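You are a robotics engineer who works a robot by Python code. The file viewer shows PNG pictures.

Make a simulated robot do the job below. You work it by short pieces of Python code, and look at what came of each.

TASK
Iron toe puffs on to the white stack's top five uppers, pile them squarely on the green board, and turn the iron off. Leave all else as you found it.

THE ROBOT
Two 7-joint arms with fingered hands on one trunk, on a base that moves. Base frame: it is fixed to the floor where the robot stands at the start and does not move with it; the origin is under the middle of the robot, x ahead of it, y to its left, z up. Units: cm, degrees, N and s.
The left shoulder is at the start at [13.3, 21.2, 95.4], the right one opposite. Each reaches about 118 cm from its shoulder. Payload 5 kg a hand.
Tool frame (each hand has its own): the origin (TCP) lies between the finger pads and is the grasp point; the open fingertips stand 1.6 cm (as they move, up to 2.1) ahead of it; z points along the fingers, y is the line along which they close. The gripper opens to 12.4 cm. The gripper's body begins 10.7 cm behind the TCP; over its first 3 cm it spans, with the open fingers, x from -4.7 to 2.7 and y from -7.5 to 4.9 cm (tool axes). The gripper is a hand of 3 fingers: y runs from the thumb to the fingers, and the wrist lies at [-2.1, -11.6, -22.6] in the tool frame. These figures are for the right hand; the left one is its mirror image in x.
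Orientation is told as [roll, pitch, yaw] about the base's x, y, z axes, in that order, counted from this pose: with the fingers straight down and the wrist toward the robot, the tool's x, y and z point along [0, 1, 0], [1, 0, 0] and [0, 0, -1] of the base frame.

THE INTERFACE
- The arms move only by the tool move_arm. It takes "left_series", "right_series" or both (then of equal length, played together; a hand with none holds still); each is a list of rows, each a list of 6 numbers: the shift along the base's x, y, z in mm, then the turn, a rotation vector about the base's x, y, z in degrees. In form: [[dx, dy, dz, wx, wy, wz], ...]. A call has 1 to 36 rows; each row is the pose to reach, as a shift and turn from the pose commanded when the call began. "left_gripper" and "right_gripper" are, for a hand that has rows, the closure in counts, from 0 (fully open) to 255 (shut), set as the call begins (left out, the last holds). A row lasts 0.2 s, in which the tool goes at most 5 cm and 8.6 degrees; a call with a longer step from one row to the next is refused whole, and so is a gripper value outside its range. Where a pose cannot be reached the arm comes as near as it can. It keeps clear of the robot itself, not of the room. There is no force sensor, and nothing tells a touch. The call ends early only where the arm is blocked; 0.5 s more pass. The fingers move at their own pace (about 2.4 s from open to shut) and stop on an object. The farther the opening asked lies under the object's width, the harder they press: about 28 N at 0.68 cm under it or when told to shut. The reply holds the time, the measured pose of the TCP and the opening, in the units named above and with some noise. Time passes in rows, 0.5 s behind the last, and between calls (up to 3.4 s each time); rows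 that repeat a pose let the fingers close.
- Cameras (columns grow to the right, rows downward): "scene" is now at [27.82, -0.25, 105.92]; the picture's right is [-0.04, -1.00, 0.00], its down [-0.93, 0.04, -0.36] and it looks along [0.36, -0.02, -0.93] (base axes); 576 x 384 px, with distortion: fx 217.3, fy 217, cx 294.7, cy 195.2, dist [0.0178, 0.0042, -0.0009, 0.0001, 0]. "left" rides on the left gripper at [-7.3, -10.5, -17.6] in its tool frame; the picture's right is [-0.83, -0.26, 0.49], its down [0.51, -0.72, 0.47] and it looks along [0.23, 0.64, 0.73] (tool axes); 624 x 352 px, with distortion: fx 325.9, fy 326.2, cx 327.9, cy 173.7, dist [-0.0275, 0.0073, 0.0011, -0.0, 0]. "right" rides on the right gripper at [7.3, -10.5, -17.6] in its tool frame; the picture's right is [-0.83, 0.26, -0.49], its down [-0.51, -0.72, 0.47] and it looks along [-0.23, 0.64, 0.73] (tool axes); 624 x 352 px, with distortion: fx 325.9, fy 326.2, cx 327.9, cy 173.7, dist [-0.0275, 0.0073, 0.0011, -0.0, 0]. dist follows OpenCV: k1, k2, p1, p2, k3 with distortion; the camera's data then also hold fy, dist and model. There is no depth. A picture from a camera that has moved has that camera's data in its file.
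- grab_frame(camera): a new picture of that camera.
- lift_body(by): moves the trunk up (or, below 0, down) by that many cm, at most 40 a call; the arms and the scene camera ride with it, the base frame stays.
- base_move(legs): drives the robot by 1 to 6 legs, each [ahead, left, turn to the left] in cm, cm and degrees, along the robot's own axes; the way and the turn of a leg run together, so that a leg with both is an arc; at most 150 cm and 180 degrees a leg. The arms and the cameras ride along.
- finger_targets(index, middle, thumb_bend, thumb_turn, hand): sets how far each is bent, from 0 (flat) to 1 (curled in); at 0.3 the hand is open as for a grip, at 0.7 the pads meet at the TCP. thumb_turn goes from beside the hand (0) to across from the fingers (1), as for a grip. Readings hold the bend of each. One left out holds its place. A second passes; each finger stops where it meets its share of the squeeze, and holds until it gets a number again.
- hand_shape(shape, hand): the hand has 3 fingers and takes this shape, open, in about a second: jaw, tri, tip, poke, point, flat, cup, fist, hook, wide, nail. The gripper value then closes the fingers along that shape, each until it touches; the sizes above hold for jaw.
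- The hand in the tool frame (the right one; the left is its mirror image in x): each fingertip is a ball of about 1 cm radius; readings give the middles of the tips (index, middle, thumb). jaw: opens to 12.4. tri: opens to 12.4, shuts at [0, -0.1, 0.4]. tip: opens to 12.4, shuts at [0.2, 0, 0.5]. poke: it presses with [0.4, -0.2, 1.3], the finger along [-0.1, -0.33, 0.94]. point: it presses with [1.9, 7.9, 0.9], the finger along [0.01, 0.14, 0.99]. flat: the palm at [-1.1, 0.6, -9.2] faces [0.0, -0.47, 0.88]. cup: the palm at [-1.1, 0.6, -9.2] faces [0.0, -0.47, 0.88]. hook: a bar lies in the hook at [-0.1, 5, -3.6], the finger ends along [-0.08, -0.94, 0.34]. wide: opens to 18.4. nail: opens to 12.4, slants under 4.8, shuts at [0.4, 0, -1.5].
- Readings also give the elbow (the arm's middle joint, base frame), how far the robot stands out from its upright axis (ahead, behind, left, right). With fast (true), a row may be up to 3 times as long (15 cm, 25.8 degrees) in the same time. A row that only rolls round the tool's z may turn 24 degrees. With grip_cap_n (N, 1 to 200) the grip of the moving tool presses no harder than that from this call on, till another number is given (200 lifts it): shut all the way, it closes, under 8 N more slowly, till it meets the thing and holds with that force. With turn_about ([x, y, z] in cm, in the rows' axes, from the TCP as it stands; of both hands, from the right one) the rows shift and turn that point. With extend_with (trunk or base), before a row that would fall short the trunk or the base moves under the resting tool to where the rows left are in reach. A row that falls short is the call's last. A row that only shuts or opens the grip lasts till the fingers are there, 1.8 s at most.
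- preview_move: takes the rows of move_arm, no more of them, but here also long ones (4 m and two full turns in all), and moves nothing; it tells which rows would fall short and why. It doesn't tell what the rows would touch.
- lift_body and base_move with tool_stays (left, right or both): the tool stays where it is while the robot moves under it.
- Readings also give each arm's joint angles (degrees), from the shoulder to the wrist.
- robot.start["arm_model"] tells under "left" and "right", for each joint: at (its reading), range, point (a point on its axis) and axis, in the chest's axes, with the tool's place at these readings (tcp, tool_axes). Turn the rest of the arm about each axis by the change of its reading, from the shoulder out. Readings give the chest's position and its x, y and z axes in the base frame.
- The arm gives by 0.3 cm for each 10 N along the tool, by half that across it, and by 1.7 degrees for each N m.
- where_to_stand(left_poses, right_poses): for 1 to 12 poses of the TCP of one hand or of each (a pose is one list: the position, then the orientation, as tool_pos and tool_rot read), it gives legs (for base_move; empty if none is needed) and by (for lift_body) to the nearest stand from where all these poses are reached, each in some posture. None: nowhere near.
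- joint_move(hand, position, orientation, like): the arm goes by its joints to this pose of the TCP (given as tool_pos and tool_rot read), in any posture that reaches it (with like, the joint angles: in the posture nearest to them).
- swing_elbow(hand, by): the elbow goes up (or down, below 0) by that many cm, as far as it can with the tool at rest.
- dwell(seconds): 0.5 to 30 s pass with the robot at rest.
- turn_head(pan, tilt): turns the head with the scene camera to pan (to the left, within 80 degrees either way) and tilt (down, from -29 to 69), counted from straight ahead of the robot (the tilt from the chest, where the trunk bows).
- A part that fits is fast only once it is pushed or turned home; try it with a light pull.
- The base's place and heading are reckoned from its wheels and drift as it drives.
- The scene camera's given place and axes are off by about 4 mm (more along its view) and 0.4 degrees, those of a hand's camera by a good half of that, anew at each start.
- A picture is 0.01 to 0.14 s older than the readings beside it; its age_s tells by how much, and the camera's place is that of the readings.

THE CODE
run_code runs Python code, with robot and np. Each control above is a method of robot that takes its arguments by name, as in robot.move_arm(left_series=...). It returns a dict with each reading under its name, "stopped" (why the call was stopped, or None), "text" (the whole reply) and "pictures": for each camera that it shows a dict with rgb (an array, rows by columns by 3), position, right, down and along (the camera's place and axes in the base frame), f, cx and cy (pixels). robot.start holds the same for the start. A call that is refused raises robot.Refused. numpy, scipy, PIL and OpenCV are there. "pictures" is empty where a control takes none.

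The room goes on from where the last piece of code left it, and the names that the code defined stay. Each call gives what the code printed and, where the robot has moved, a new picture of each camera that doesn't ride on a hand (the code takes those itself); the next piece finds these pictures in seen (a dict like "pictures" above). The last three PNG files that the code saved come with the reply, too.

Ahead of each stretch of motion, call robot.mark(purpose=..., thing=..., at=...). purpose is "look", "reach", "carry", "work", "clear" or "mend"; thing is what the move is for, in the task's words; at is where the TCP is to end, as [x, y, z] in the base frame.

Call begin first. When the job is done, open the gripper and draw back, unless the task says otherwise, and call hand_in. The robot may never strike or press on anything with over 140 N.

Request:
begin()

```text
The code runs in /workdir/runs/start0.
clock: 0.0
left_tool_pos: [62.88, 19.12, 22.27]
left_tool_rot: [0.1, 0.0, 0.1]
left_gripper_width: 12.36
left_shape: jaw
left_bend: [0.3, 0.3, 0.3, 0.97]
left_fingertips: [[-0.93, 7.05, 0.39], [1.58, 7.1, 0.56], [-0.01, -7.2, 0.15]]
left_joint angles: [33.9, 18.5, -17.2, 102.4, 0.0, -53.7, 25.0]
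left_elbow: [9.57, 35.51, 49.51]
right_tool_pos: [73.57, -37.54, 28.72]
right_tool_rot: [0.1, 0.0, -0.1]
right_gripper_width: 12.35
right_shape: jaw
right_bend: [0.3, 0.3, 0.3, 0.97]
right_fingertips: [[0.94, 7.1, 0.41], [-1.63, 7.25, 0.44], [-0.02, -7.22, 0.17]]
right_joint angles: [43.7, 20.1, 2.3, 93.6, 20.8, -58.1, -1.0]
right_elbow: [17.59, -37.79, 50.51]
trunk travel left (down, up): [-15.0, 41.3]
robot x, y, heading: [-0.09, -0.01, 0.2]
stands out: [83.0, 30.6, 43.7, 46.9]
chest position: [11.91, -0.0, 96.78]
chest axes: [[0.7341, 0.0, -0.6791], [0.0, 1.0, 0.0], [0.6791, 0.0, 0.7341]]
head pan, tilt: [-2.5, 68.8]
at 0 s; pictures: scene
```

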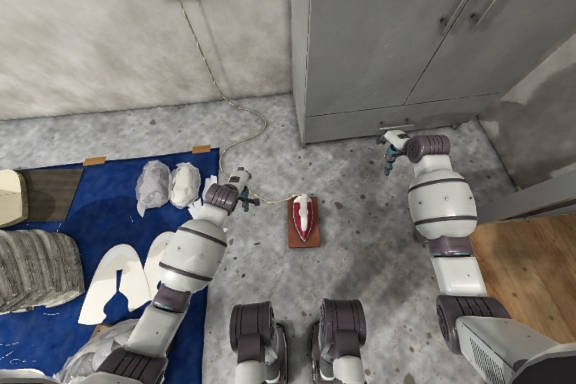

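```python
import numpy as np, cv2, json
from PIL import Image
print(robot.start.keys())
def save(pic,name,scale=2,crop=None):
    im=Image.fromarray(pic['rgb'])
    if crop: im=im.crop(crop)
    im=im.resize((int(im.width*scale),int(im.height*scale)),Image.LANCZOS)
    im.save(name)
for c in ['scene','left','right']:
    r=robot.grab_frame(camera=c)
    p=r['pictures'][c]
    print(c,{k:v for k,v in p.items() if k!='rgb'})
    save(p,c+'.png',3 if c=='scene' else 2)
print(robot.start['arm_model'])
print(robot.start['text'])
```

```text
dict_keys(['stopped', 'text', 'clock', 'left_tool_pos', 'left_tool_rot', 'left_gripper_width', 'left_shape', 'left_bend', 'left_fingertips', 'left_joint angles', 'left_elbow', 'right_tool_pos', 'right_tool_rot', 'right_gripper_width', 'right_shape', 'right_bend', 'right_fingertips', 'right_joint angles', 'right_elbow', 'trunk travel left (down, up)', 'robot x, y, heading', 'stands out', 'chest position', 'chest axes', 'head pan, tilt', 'pictures', 'arm_model'])
scene {'position': array([ 27.82,  -0.25, 105.92]), 'right': array([-0.044, -0.999,  0.   ]), 'down': array([-0.9311,  0.041 , -0.3624]), 'along': array([ 0.362 , -0.0159, -0.932 ]), 'f': 217.3, 'cx': 294.7, 'cy': 195.2, 'fy': 217.0, 'dist': array([ 0.0178,  0.0042, -0.0009,  0.0001,  0.    ]), 'model': 'radial', 'age_s': 0.085}
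left {'position': array([52.36, 11.81, 39.77]), 'right': array([-0.261 , -0.8303, -0.4925]), 'down': array([-0.7211,  0.5068, -0.4724]), 'along': array([ 0.6418,  0.2318, -0.731 ]), 'f': 325.9, 'cx': 327.9, 'cy': 173.7, 'fy': 326.2, 'dist': array([-0.0275,  0.0073,  0.0011, -0.    ,  0.    ]), 'model': 'radial', 'age_s': 0.074}
right {'position': array([ 63.03, -30.28,  46.37]), 'right': array([ 0.2609, -0.83  ,  0.493 ]), 'down': array([-0.722 , -0.5068, -0.4711]), 'along': array([ 0.6409, -0.233 , -0.7314]), 'f': 325.9, 'cx': 327.9, 'cy': 173.7, 'fy': 326.2, 'dist': array([-0.0275,  0.0073,  0.0011, -0.    ,  0.    ]), 'model': 'radial', 'age_s': 0.096}
{'left': {'at': [33.91, 18.54, -17.15, 102.36, 0.0, -53.68, 25.04], 'range': [[-66.0, 170.0], [-23.0, 147.0], [-147.0, 147.0], [2.0, 144.0], [-164.0, 164.0], [-115.0, 115.0], [-172.0, 172.0]], 'point': [[2.0, 12.79, 0.0], [2.0, 21.17, 0.0], [9.59, 25.74, -11.29], [30.34, 35.38, -36.01], [42.92, 31.46, -29.75], [64.31, 21.22, -11.34], [69.73, 21.22, -12.32]], 'axis': [[0.0, -1.0, 0.0], [0.8299, 0.0, 0.5579], [-0.529, -0.318, 0.7868], [-0.0752, -0.9059, -0.4167], [-0.7125, 0.3412, -0.6131], [-0.0752, -0.9059, -0.4167], [-0.9841, 0.0, 0.1776]], 'slides': [False, False, False, False, False, False, False], 'tcp': [88.13, 19.08, -20.03], 'tool_axes': [[0.0, 1.0, 0.0001], [0.7341, -0.0001, 0.6791], [0.6791, 0.0001, -0.7341]]}, 'right': {'at': [43.72, 20.14, 2.28, 93.62, 20.78, -58.14, -1.04], 'range': [[-66.0, 170.0], [-23.0, 147.0], [-147.0, 147.0], [2.0, 144.0], [-164.0, 164.0], [-115.0, 115.0], [-172.0, 172.0]], 'point': [[2.0, -12.8, 0.0], [2.0, -21.17, 0.0], [11.31, -26.12, -9.74], [35.6, -37.78, -29.94], [47.56, -39.24, -21.73], [67.69, -39.71, 0.55], [73.1, -39.71, -0.43]], 'axis': [[0.0, -1.0, 0.0], [-0.7227, 0.0, -0.6911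], [0.6489, -0.3443, -0.6785], [-0.2665, -0.9381, 0.2212], [0.6703, -0.0155, 0.742], [-0.0034, -0.9998, -0.0178], [0.9841, -0.0002, -0.1776]], 'slides': [False, False, False, False, False, False, False], 'tcp': [91.5, -37.58, -8.15], 'tool_axes': [[0.0002, 1.0, 0.0], [0.7341, -0.0001, 0.679], [0.679, -0.0002, -0.7341]]}}
clock: 0.0
left_tool_pos: [62.88, 19.12, 22.27]
left_tool_rot: [0.1, 0.0, 0.1]
left_gripper_width: 12.36
left_shape: jaw
left_bend: [0.3, 0.3, 0.3, 0.97]
left_fingertips: [[-0.93, 7.05, 0.39], [1.58, 7.1, 0.56], [-0.01, -7.2, 0.15]]
left_joint angles: [33.9, 18.5, -17.2, 102.4, 0.0, -53.7, 25.0]
left_elbow: [9.57, 35.51, 49.51]
right_tool_pos: [73.57, -37.54, 28.72]
right_tool_rot: [0.1, 0.0, -0.1]
right_gripper_width: 12.35
right_shape: jaw
right_bend: [0.3, 0.3, 0.3, 0.97]
right_fingertips: [[0.94, 7.1, 0.41], [-1.63, 7.25, 0.44], [-0.02, -7.22, 0.17]]
right_joint angles: [43.7, 20.1, 2.3, 93.6, 20.8, -58.1, -1.0]
right_elbow: [17.59, -37.79, 50.51]
trunk travel left (down, up): [-15.0, 41.3]
robot x, y, heading: [-0.09, -0.01, 0.2]
stands out: [83.0, 30.6, 43.7, 46.9]
chest position: [11.91, -0.0, 96.78]
chest axes: [[0.7341, 0.0, -0.6791], [0.0, 1.0, 0.0], [0.6791, 0.0, 0.7341]]
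head pan, tilt: [-2.5, 68.8]
at 0 s; pictures: scene.png, left.png, right.png
```

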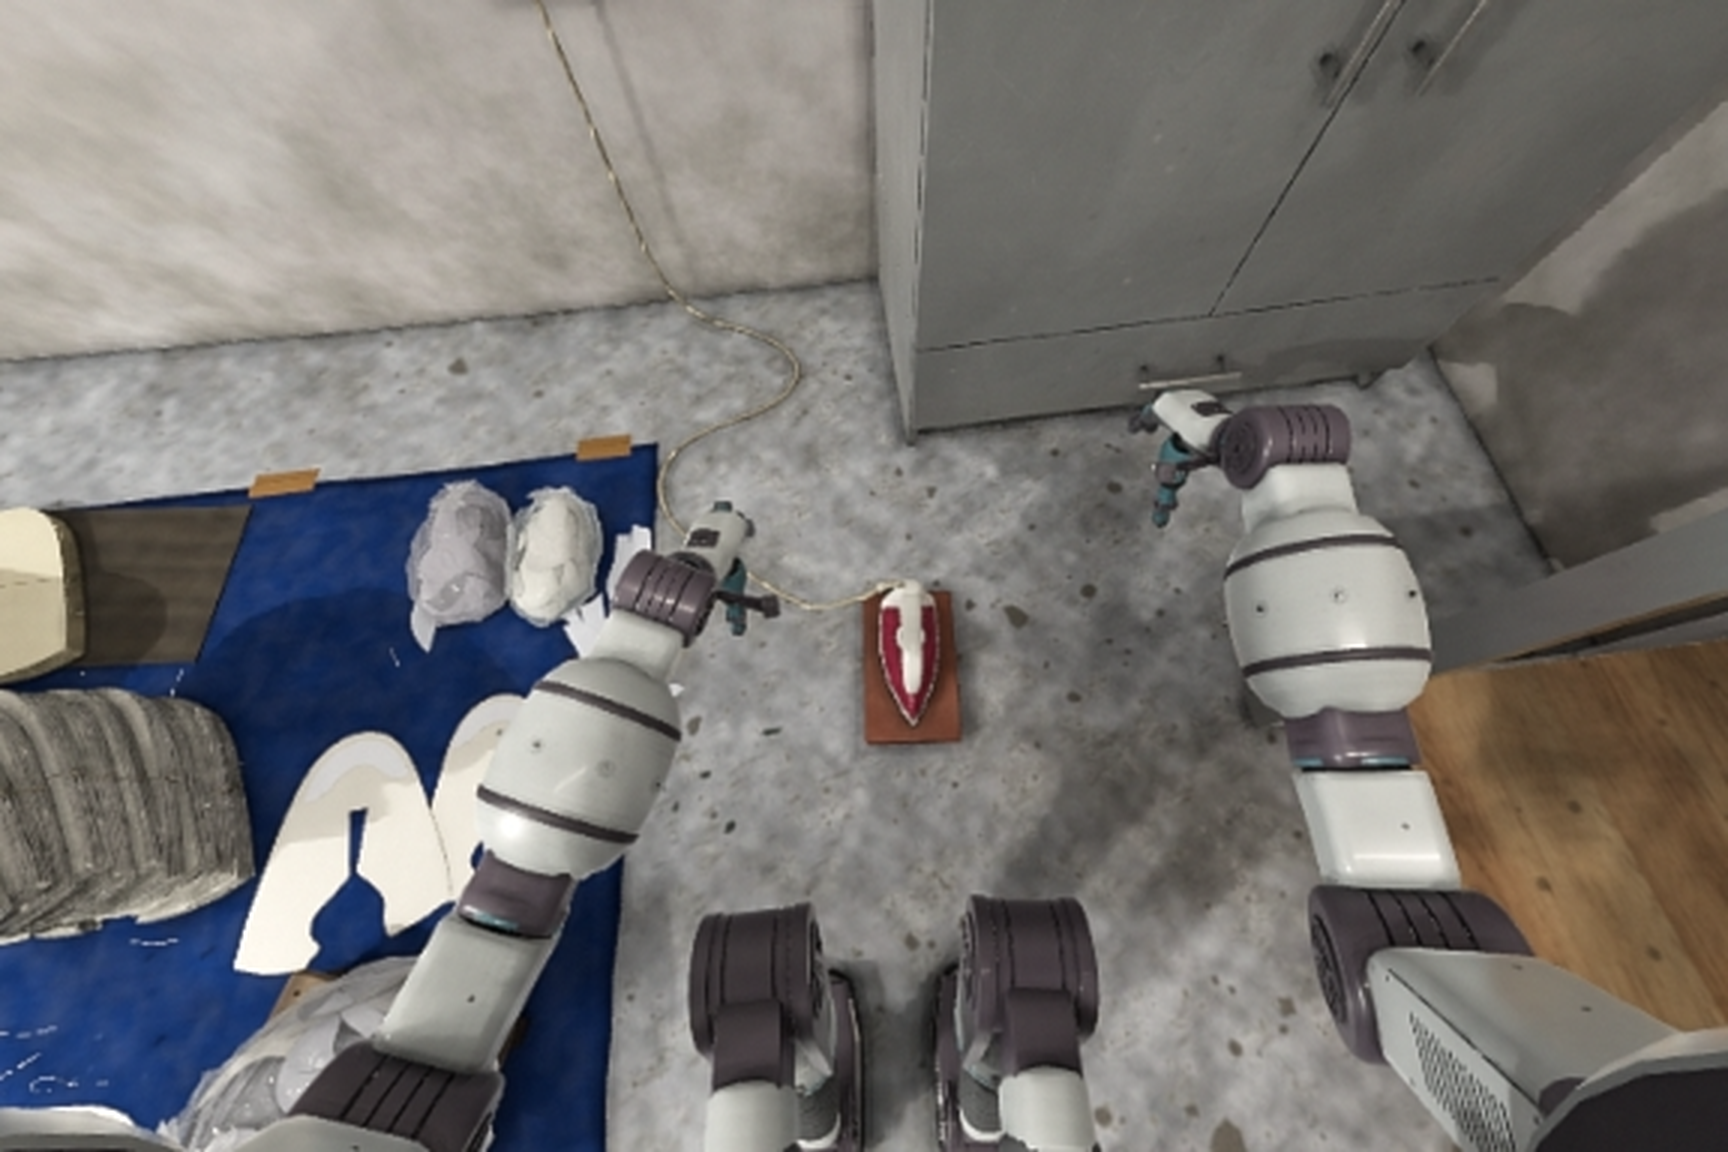

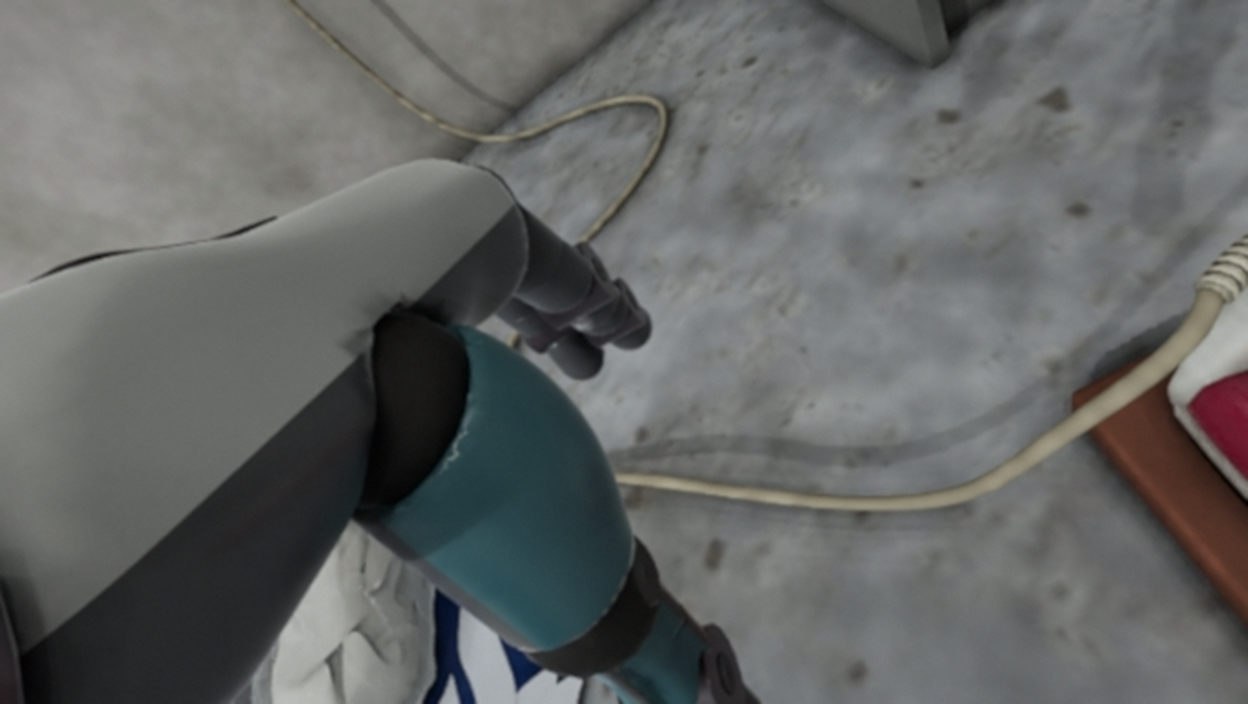

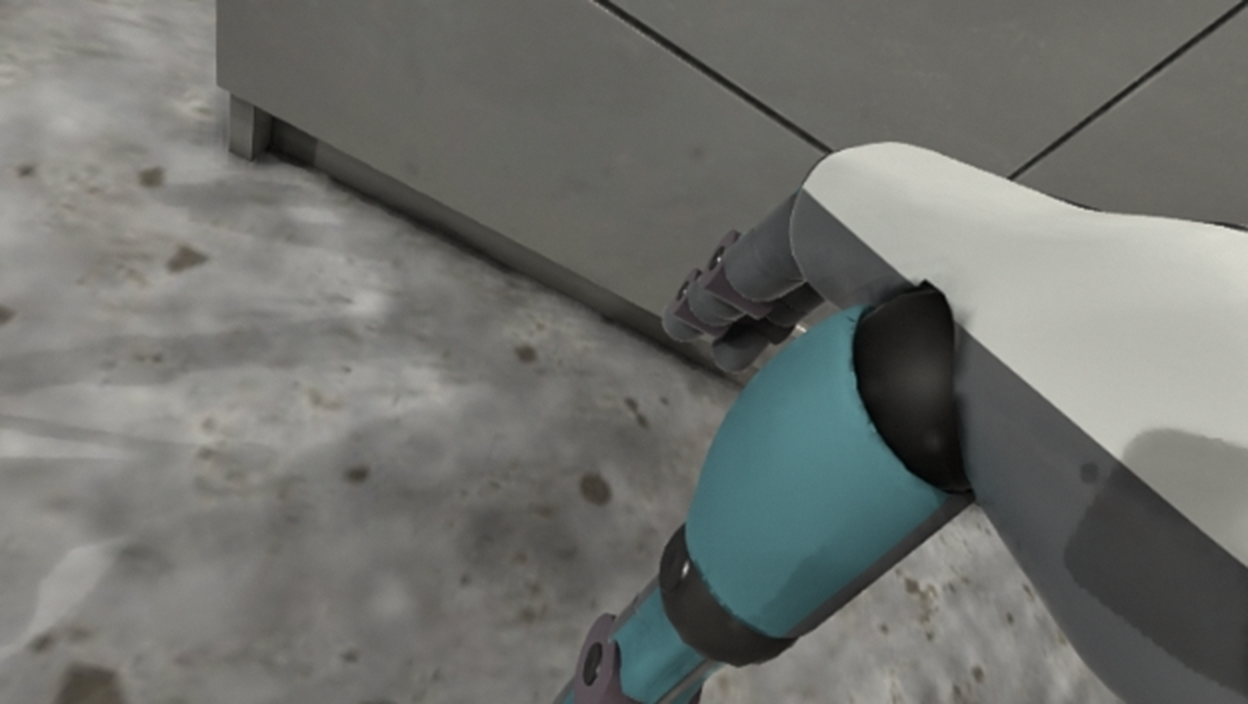

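```python
pics={}
pics['s0']=robot.grab_frame(camera='scene')['pictures']['scene']
robot.mark(purpose="look",thing="white stack, toe puffs and green board",at=[62.9,19.1,22.3])
r=robot.turn_head(pan=60,tilt=50)
print(r['text'])
p=r['pictures']['scene']; pics['s1']=p
print({k:v for k,v in p.items() if k!='rgb'})
save(p,'scene.png',3)
```

```text
clock: 1.7
left_tool_pos: [62.88, 19.12, 22.27]
left_tool_rot: [0.1, 0.0, 0.1]
left_gripper_width: 12.36
left_shape: jaw
left_bend: [0.3, 0.3, 0.3, 0.97]
left_fingertips: [[-0.93, 7.05, 0.39], [1.58, 7.1, 0.56], [-0.01, -7.2, 0.15]]
left_joint angles: [33.9, 18.5, -17.2, 102.4, 0.0, -53.7, 25.0]
left_elbow: [9.57, 35.51, 49.51]
right_tool_pos: [73.57, -37.53, 28.72]
right_tool_rot: [0.1, 0.0, -0.1]
right_gripper_width: 12.38
right_shape: jaw
right_bend: [0.3, 0.3, 0.3, 0.97]
right_fingertips: [[0.94, 7.1, 0.41], [-1.63, 7.25, 0.44], [-0.02, -7.22, 0.17]]
right_joint angles: [43.7, 20.1, 2.3, 93.6, 20.8, -58.1, -1.0]
right_elbow: [17.59, -37.79, 50.51]
trunk travel left (down, up): [-15.0, 41.3]
robot x, y, heading: [-0.09, -0.01, 0.2]
stands out: [83.0, 30.6, 43.7, 46.9]
chest position: [11.91, -0.0, 96.78]
chest axes: [[0.734, 0.0, -0.6791], [0.0, 1.0, 0.0], [0.6791, 0.0, 0.734]]
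head pan, tilt: [60.0, 49.9]
Traceback (most recent call last):
  File "code2", line 7, in <module>
    p=r['pictures']['scene']; pics['s1']=p
      ~~~~~~~~~~~~~^^^^^^^^^
KeyError: 'scene'
at 2 s; pictures: scene
```

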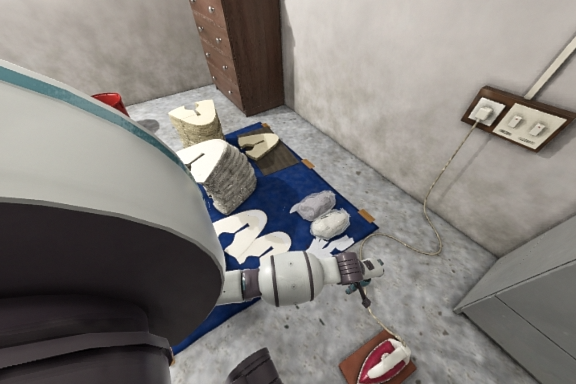

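```python
p=robot.grab_frame(camera='scene')['pictures']['scene']; pics['s1']=p
print({k:v for k,v in p.items() if k!='rgb'})
save(p,'scene.png',3)
save(p,'a.png',6,(150,80,390,290))
save(p,'b.png',8,(450,70,576,170))
```

```text
{'position': array([ 26.09,   6.74, 108.15]), 'right': array([ 0.8656, -0.5007,  0.    ]), 'down': array([-0.3831, -0.6624, -0.6438]), 'along': array([ 0.3223,  0.5573, -0.7652]), 'f': 217.3, 'cx': 294.7, 'cy': 195.2, 'fy': 217.0, 'dist': array([ 0.0178,  0.0042, -0.0009,  0.0001,  0.    ]), 'model': 'radial', 'age_s': 0.073}
at 2 s; pictures: scene.png, a.png, b.png
```

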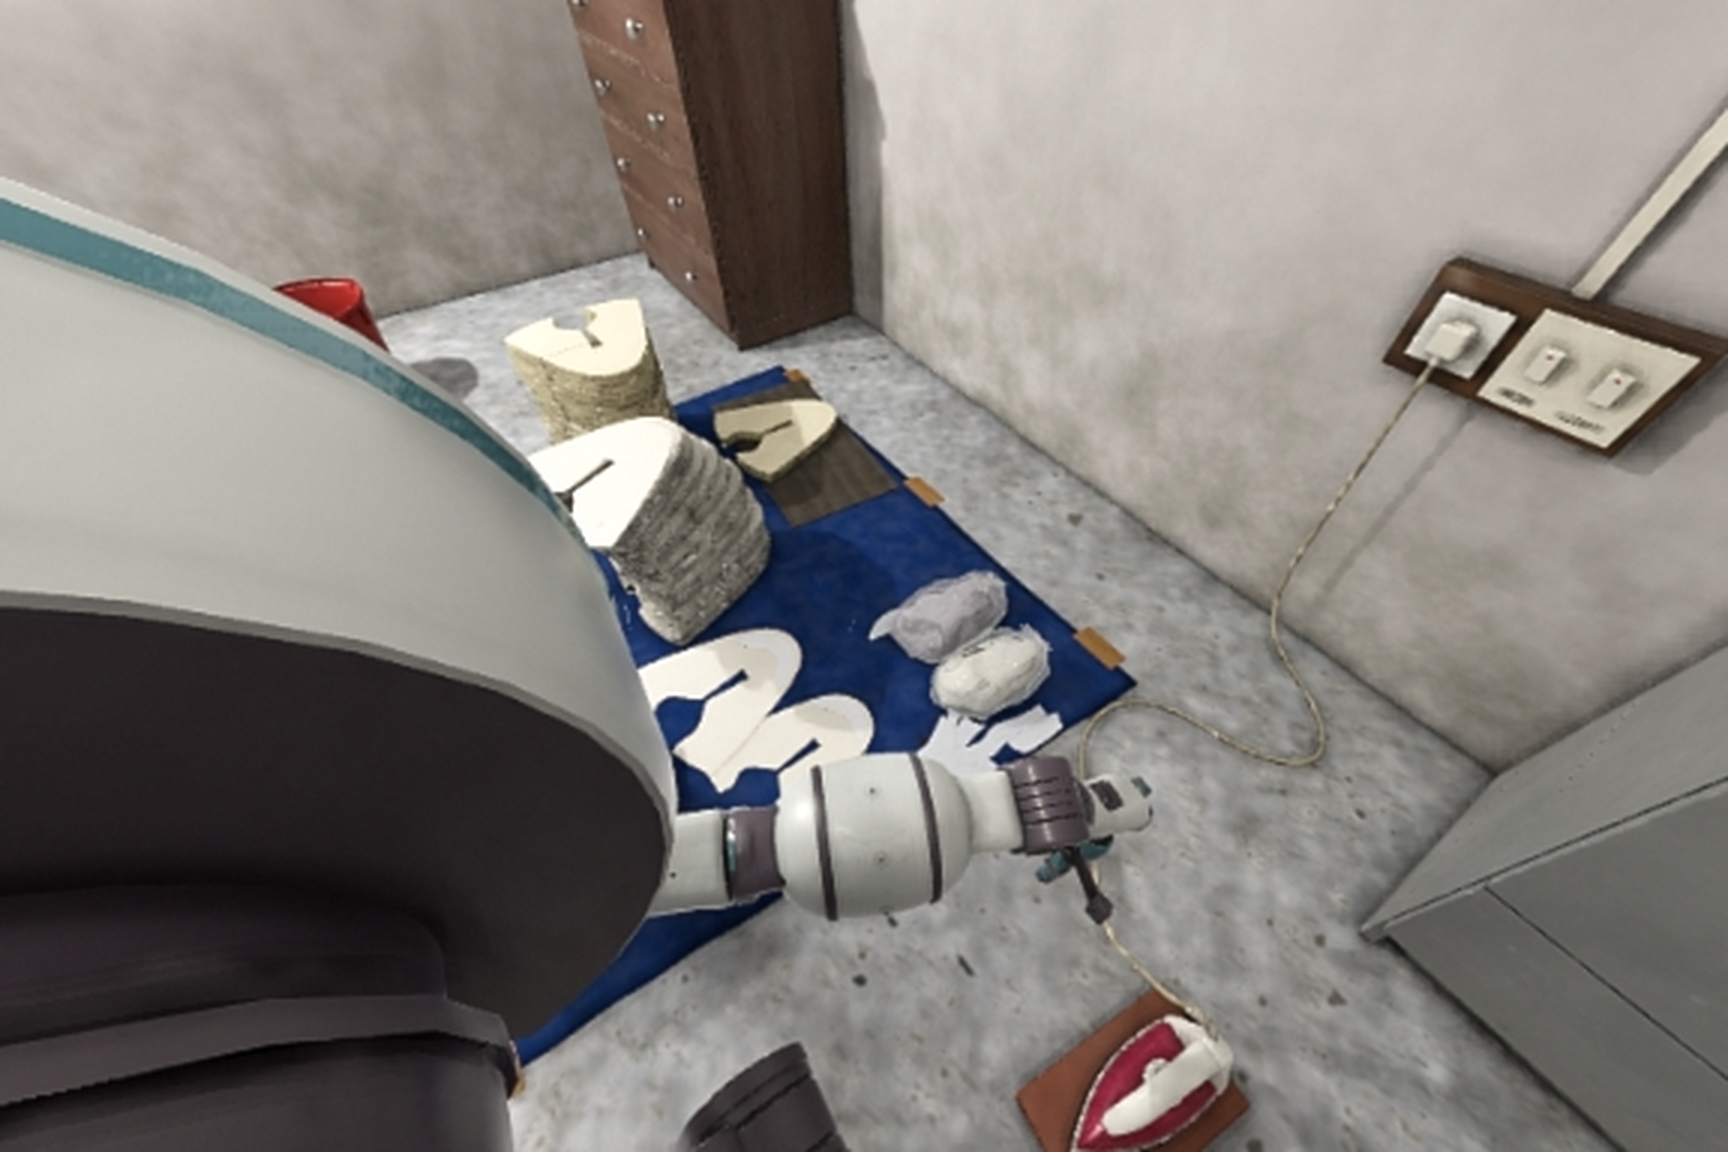

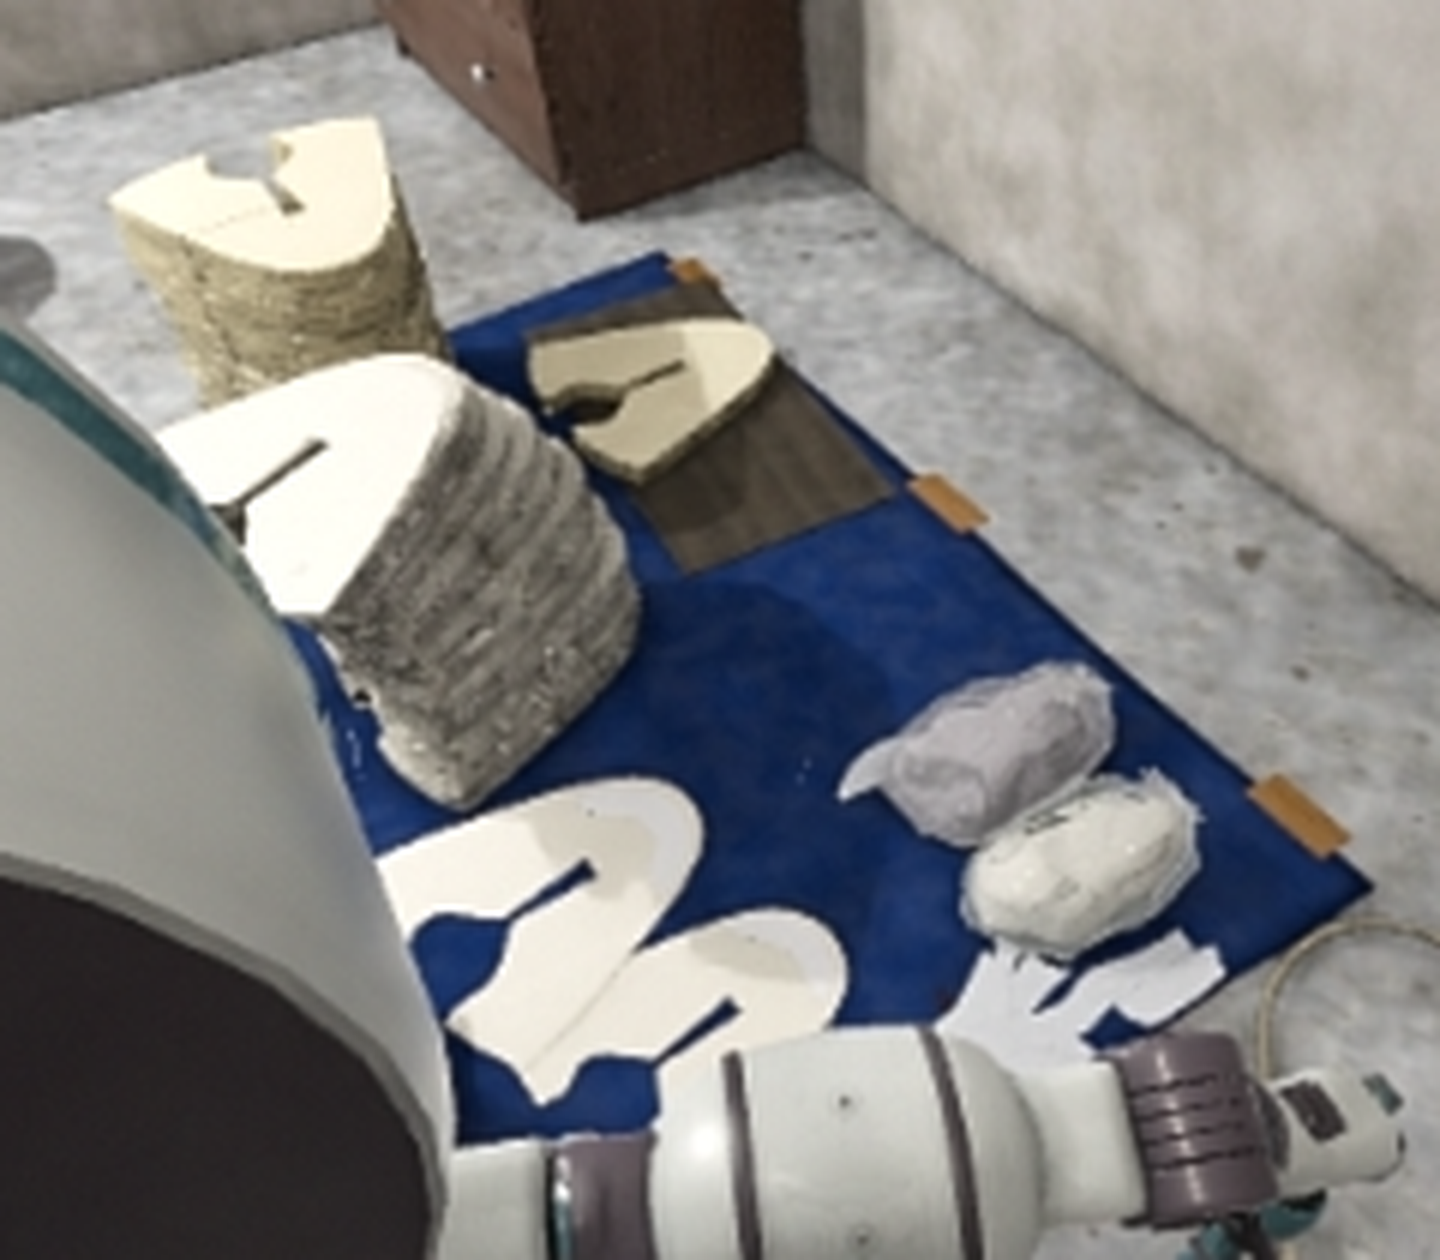

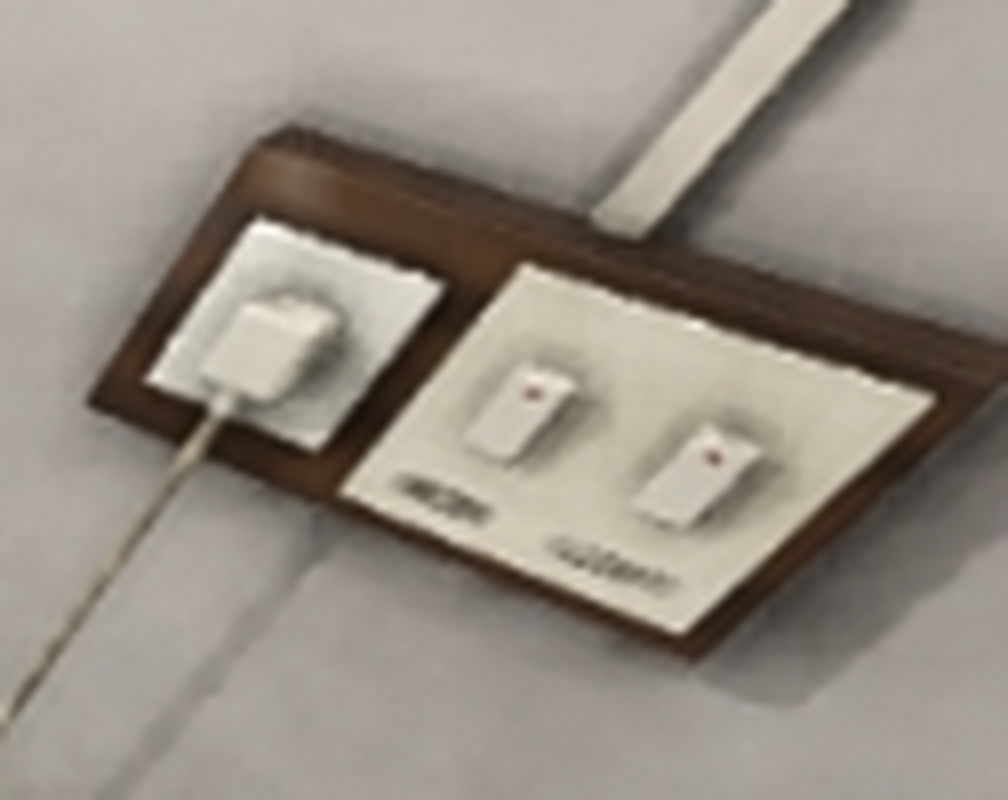

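```python
def Kof(p): return np.array([[p['f'],0,p['cx']],[0,p.get('fy',p['f']),p['cy']],[0,0,1.]])
def Rof(p): return np.array([p['right'],p['down'],p['along']])
def ray(p,u,v):
    x=cv2.undistortPoints(np.array([[[u,v]]],float),Kof(p),np.array(p['dist'],float))[0,0]
    d=Rof(p).T@np.array([x[0],x[1],1.]); return d/np.linalg.norm(d)
def onz(p,u,v,z=0):
    d=ray(p,u,v); o=np.array(p['position']); return o+d*(z-o[2])/d[2]
def proj(p,P):
    P=np.atleast_2d(np.array(P,float)); Q=(P-np.array(p['position']))@Rof(p).T
    x=Q[:,0]/Q[:,2]; y=Q[:,1]/Q[:,2]; k1,k2,p1,p2,k3=p['dist']
    r2=x*x+y*y; s=1+k1*r2+k2*r2**2+k3*r2**3
    xd=x*s+2*p1*x*y+p2*(r2+2*x*x); yd=y*s+p1*(r2+2*y*y)+2*p2*x*y
    uv=np.stack([p['f']*xd+p['cx'],p.get('fy',p['f'])*yd+p['cy']],1)
    uv[Q[:,2]<=0]=-1e4
    return uv
def tri(obs):
    A=np.zeros((3,3));b=np.zeros(3)
    for p,u,v in obs:
        d=ray(p,u,v);M=np.eye(3)-np.outer(d,d);A+=M;b+=M@np.array(p['position'])
    X=np.linalg.solve(A,b)
    return X,[np.round(proj(p,X)[0]-[u,v],1) for p,u,v in obs]
def topdown(p,xr,yr,z=0,ppc=6,name=None,grid=10):
    # x up, y left
    xs=np.arange(xr[1],xr[0],-1/ppc); ys=np.arange(yr[1],yr[0],-1/ppc)
    X,Y=np.meshgrid(xs,ys,indexing='ij')
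    uv=proj(p,np.stack([X.ravel(),Y.ravel(),np.full(X.size,z)],1)).astype(np.float32)
    im=cv2.remap(p['rgb'],uv[:,0].reshape(X.shape),uv[:,1].reshape(X.shape),cv2.INTER_CUBIC)
    im=np.ascontiguousarray(im)
    if grid:
        ov=im.copy()
        for x in np.arange(np.ceil(xr[0]/grid)*grid,xr[1],grid):
            r_=int(round((xr[1]-x)*ppc)); cv2.line(ov,(0,r_),(im.shape[1],r_),(255,255,0),1)
        for y in np.arange(np.ceil(yr[0]/grid)*grid,yr[1],grid):
            c_=int(round((yr[1]-y)*ppc)); cv2.line(ov,(c_,0),(c_,im.shape[0]),(255,255,0),1)
        im=cv2.addWeighted(ov,0.3,im,0.7,0)
        for x in np.arange(np.ceil(xr[0]/grid)*grid,xr[1],grid):
            r_=int(round((xr[1]-x)*ppc)); cv2.putText(im,'%g'%x,(2,r_-2),0,0.45,(255,0,0),1)
        for y in np.arange(np.ceil(yr[0]/grid)*grid,yr[1],grid):
            c_=int(round((yr[1]-y)*ppc)); cv2.putText(im,'%g'%y,(c_+2,12),0,0.45,(255,0,0),1)
    if name: Image.fromarray(im).save(name)
    return im
topdown(pics['s0'],(-30,150),(-100,160),0,6,'a.png')
topdown(pics['s1'],(-30,150),(-30,230),0,6,'b.png')
save(pics['s0'],'c.png',6,(0,180,240,384))
```

```text
at 2 s; pictures: a.png, b.png, c.png
```

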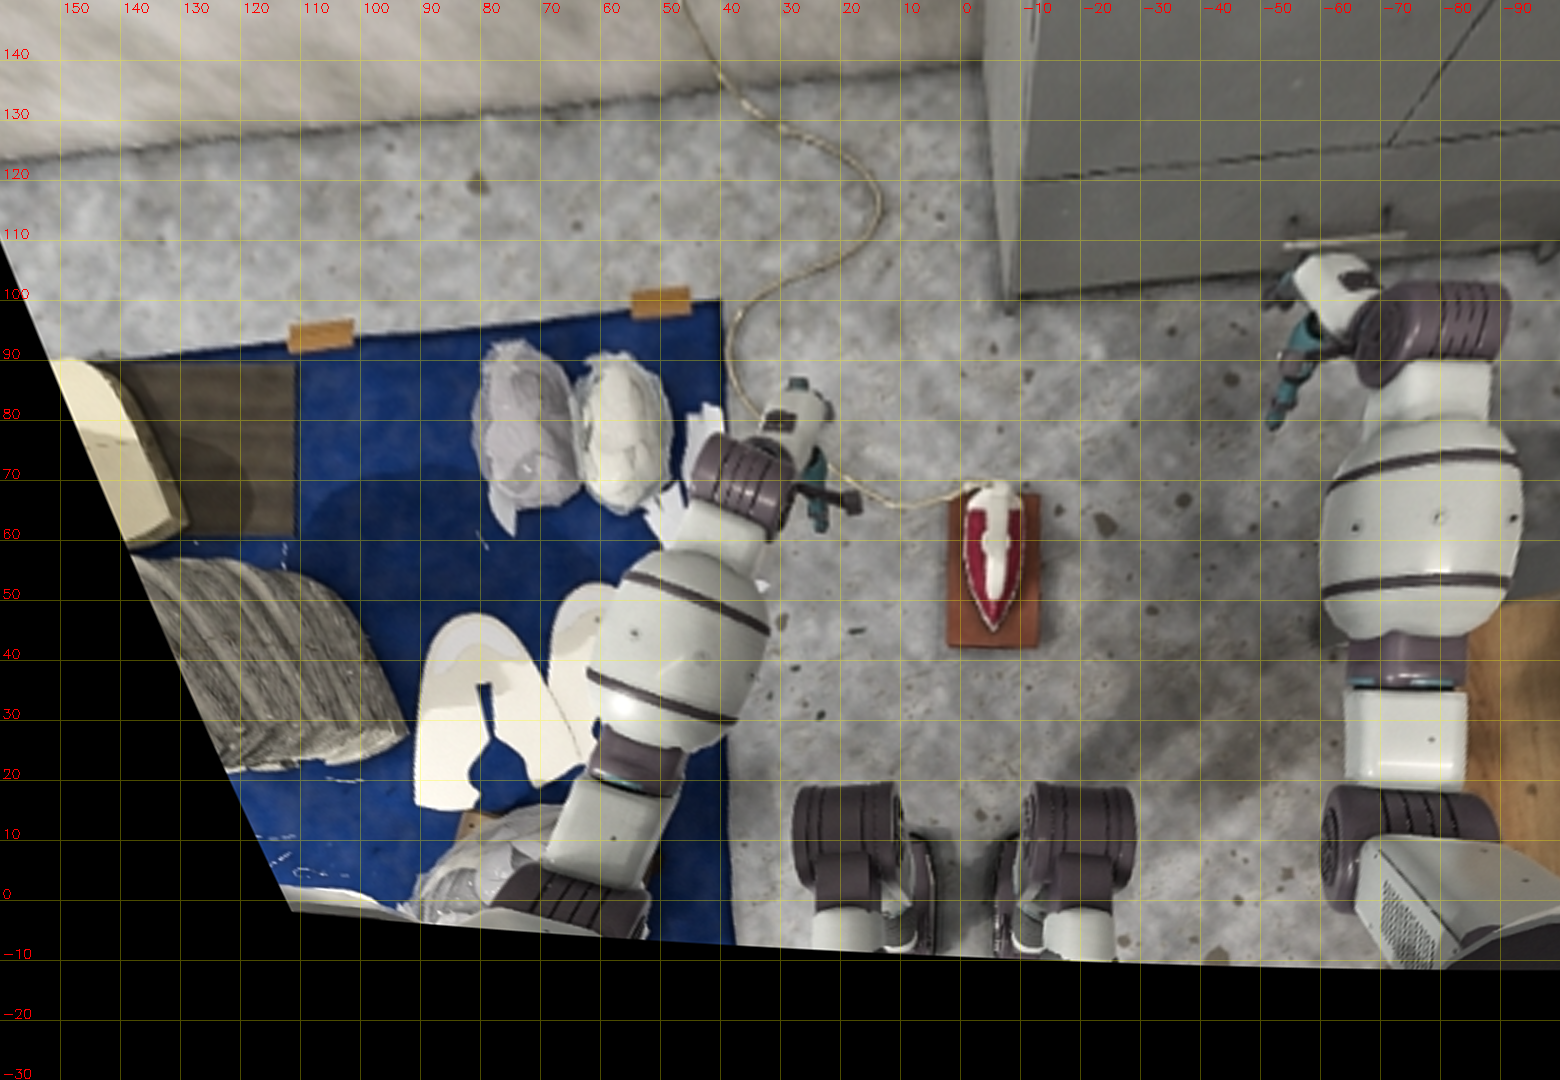

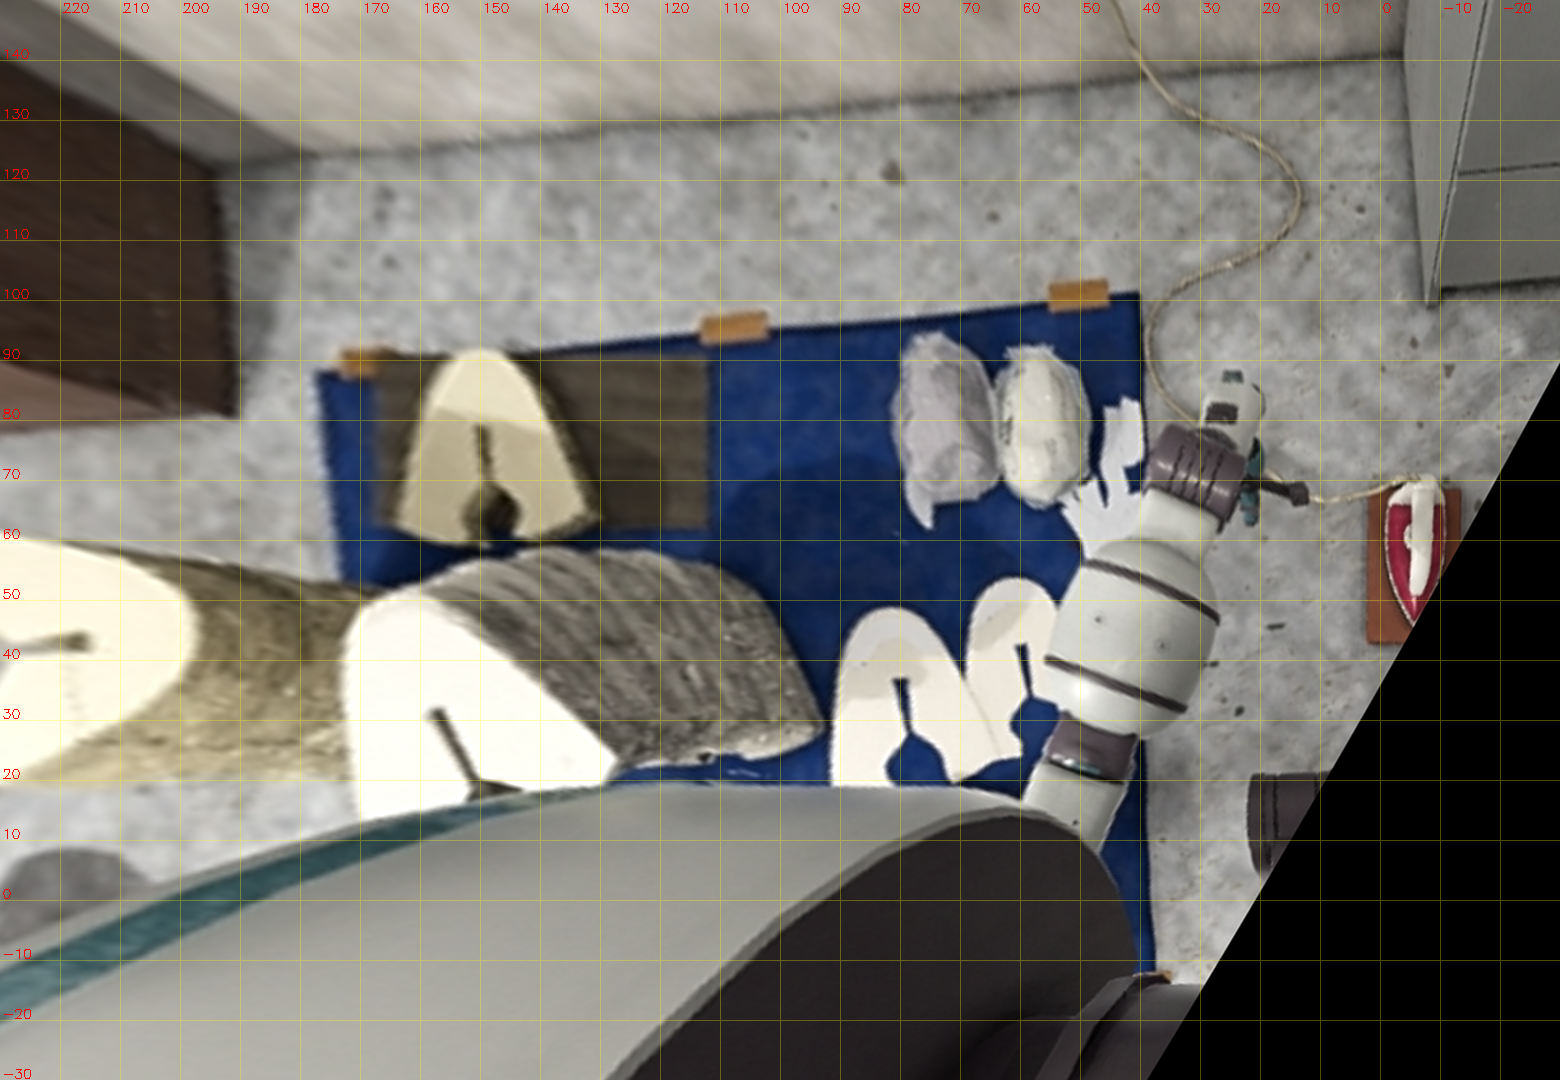

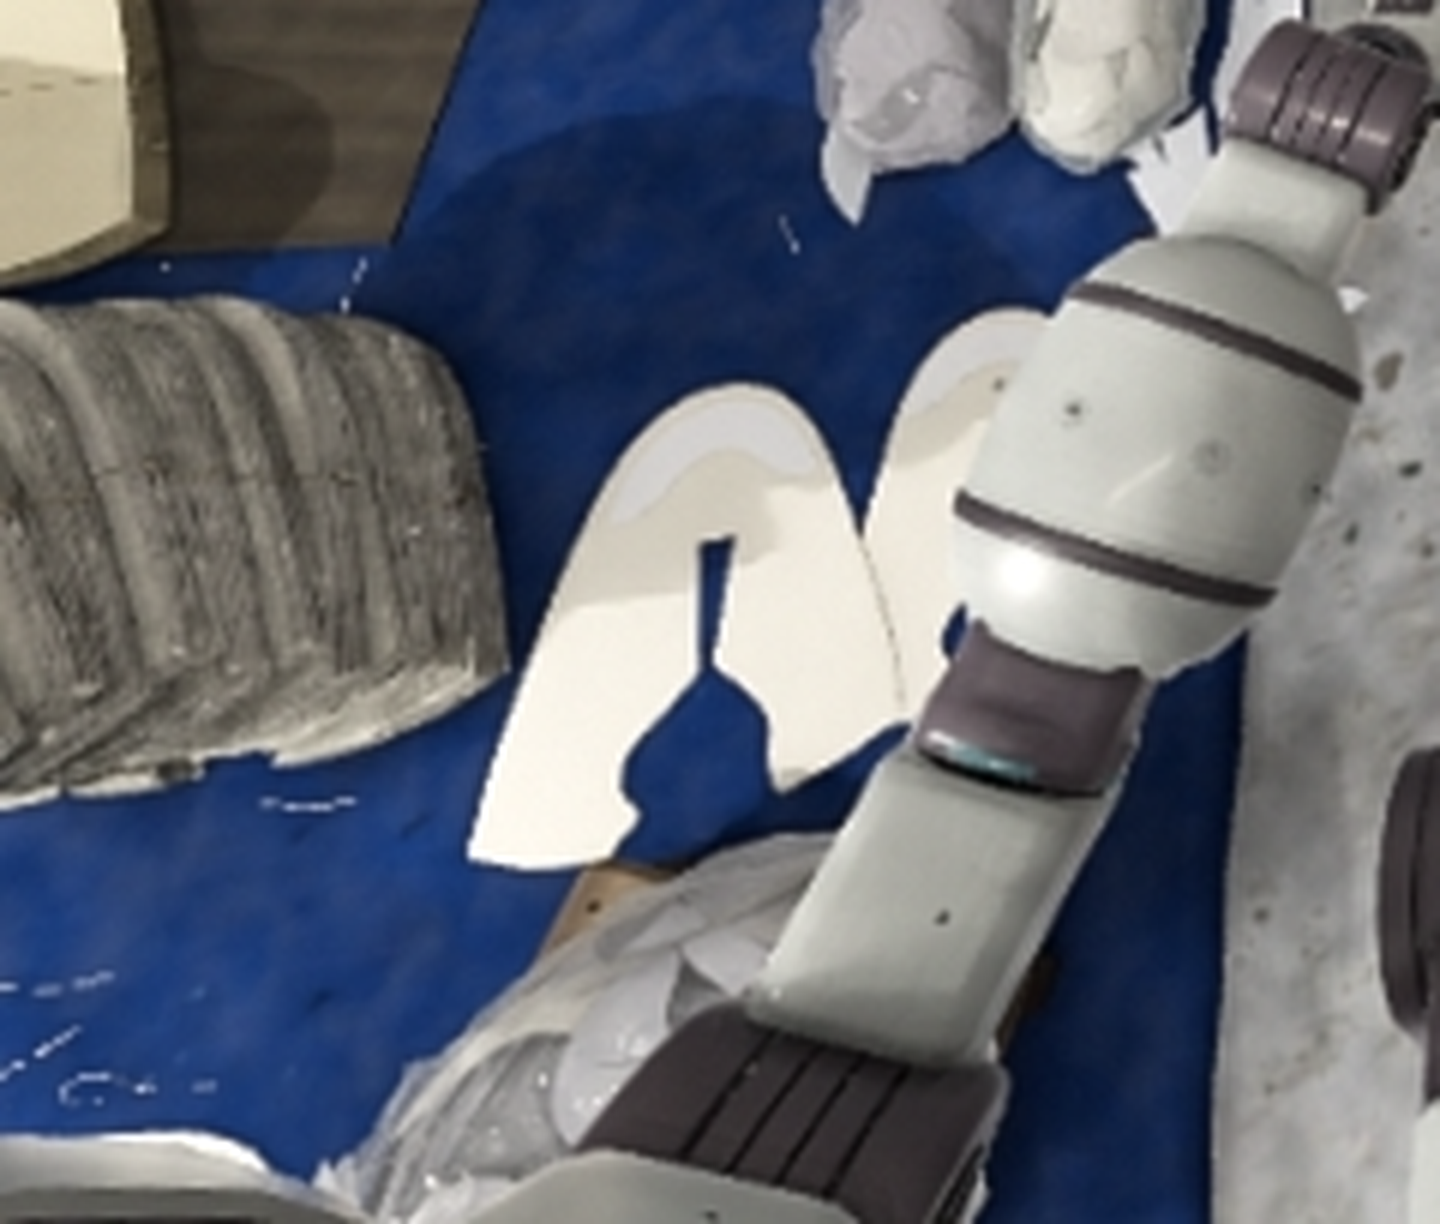

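```python
robot.mark(purpose="look",thing="green board",at=[62.9,19.1,22.3])
r=robot.turn_head(pan=-65,tilt=35)
p=robot.grab_frame(camera='scene')['pictures']['scene']; pics['s2']=p
print({k:v for k,v in p.items() if k!='rgb'})
save(p,'scene.png',3)
```

```text
{'position': array([ 25.96,  -8.07, 110.33]), 'right': array([-0.9058, -0.4237,  0.    ]), 'down': array([-0.2429,  0.5194, -0.8193]), 'along': array([ 0.3471, -0.7421, -0.5734]), 'f': 217.3, 'cx': 294.7, 'cy': 195.2, 'fy': 217.0, 'dist': array([ 0.0178,  0.0042, -0.0009,  0.0001,  0.    ]), 'model': 'radial', 'age_s': 0.078}
at 4 s; pictures: scene, scene.png
```

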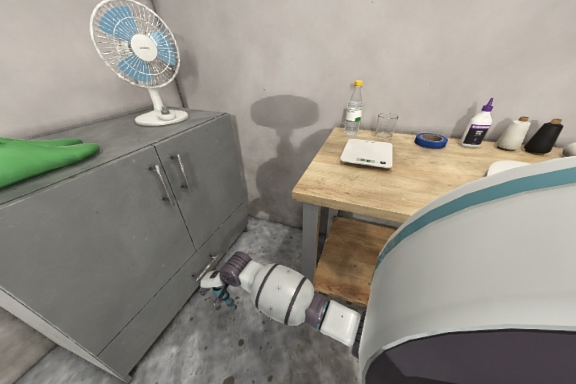

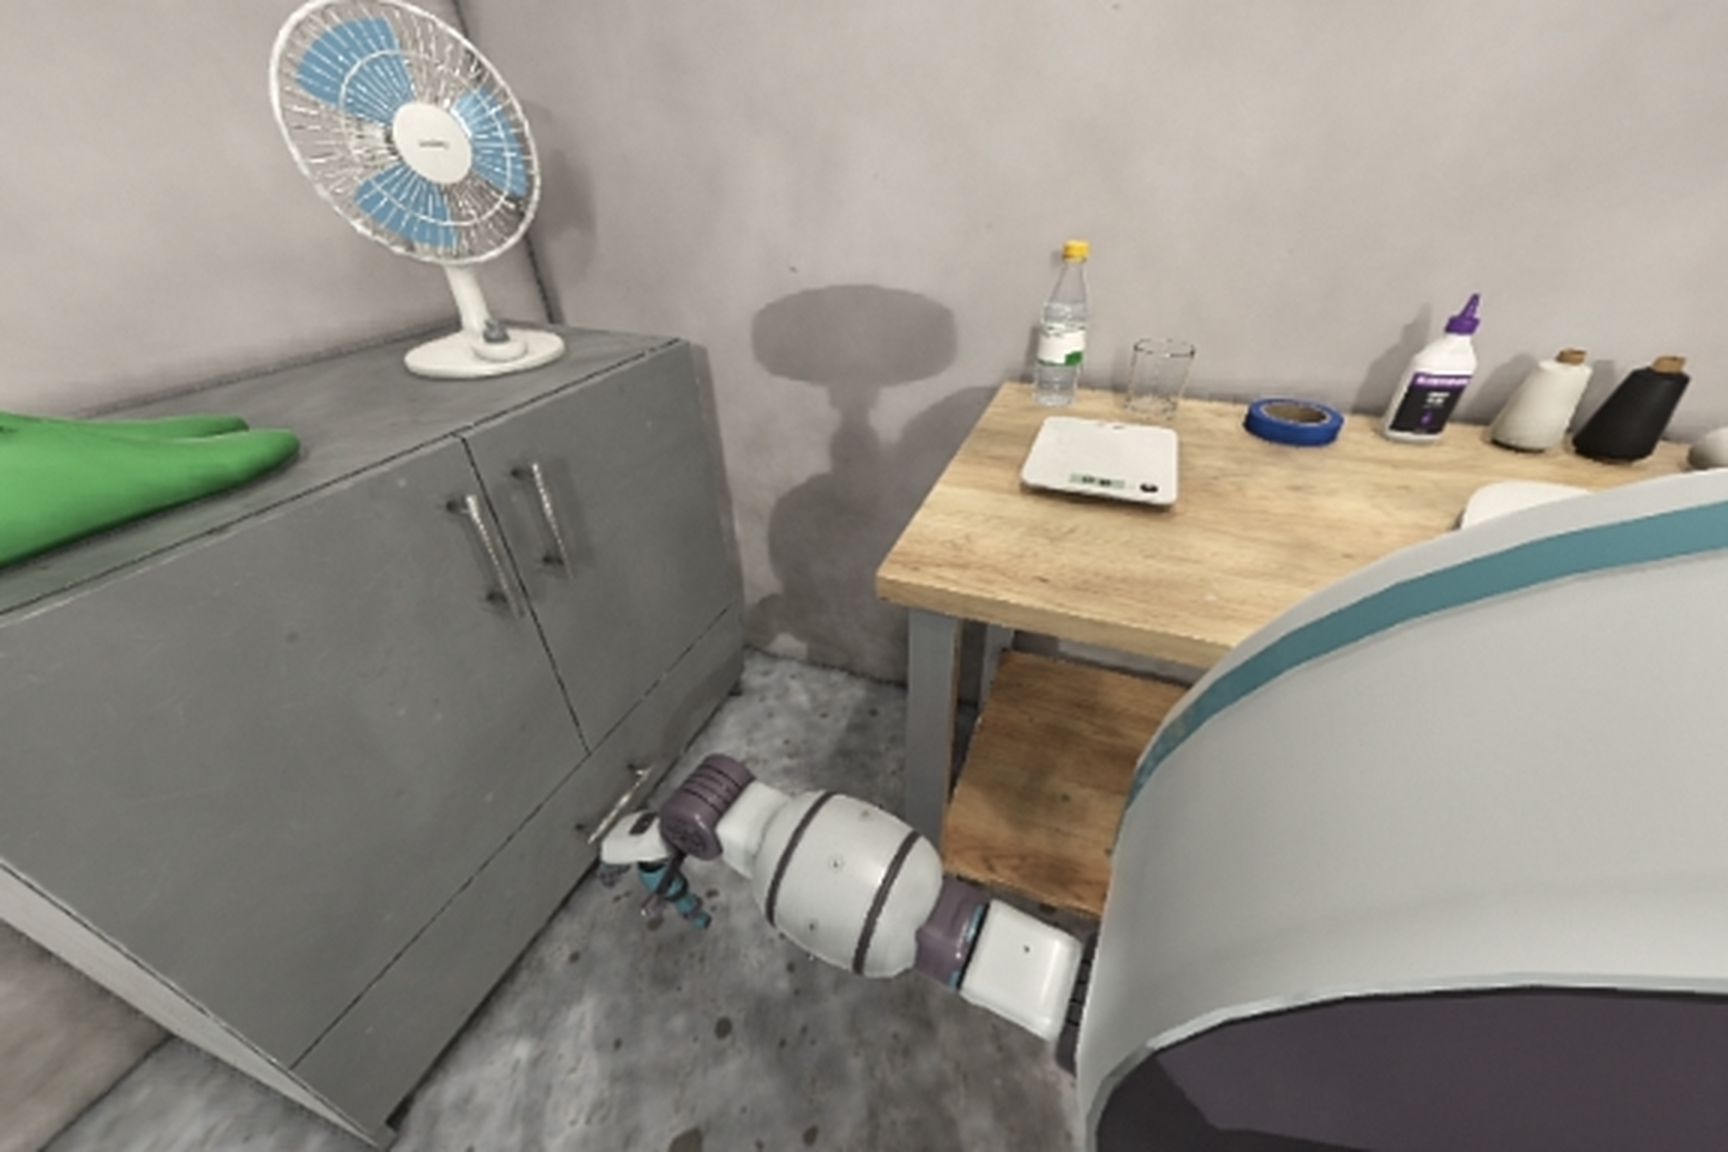

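```python
r=robot.turn_head(pan=-80,tilt=15)
p=robot.grab_frame(camera='scene')['pictures']['scene']; pics['s3']=p
print({k:v for k,v in p.items() if k!='rgb'})
save(p,'scene.png',3)
```

```text
{'position': array([ 23.82,  -9.32, 113.58]), 'right': array([-0.985 , -0.1728,  0.    ]), 'down': array([-0.0445,  0.2538, -0.9662]), 'along': array([ 0.1669, -0.9517, -0.2577]), 'f': 217.3, 'cx': 294.7, 'cy': 195.2, 'fy': 217.0, 'dist': array([ 0.0178,  0.0042, -0.0009,  0.0001,  0.    ]), 'model': 'radial', 'age_s': 0.068}
at 5 s; pictures: scene, scene.png
```

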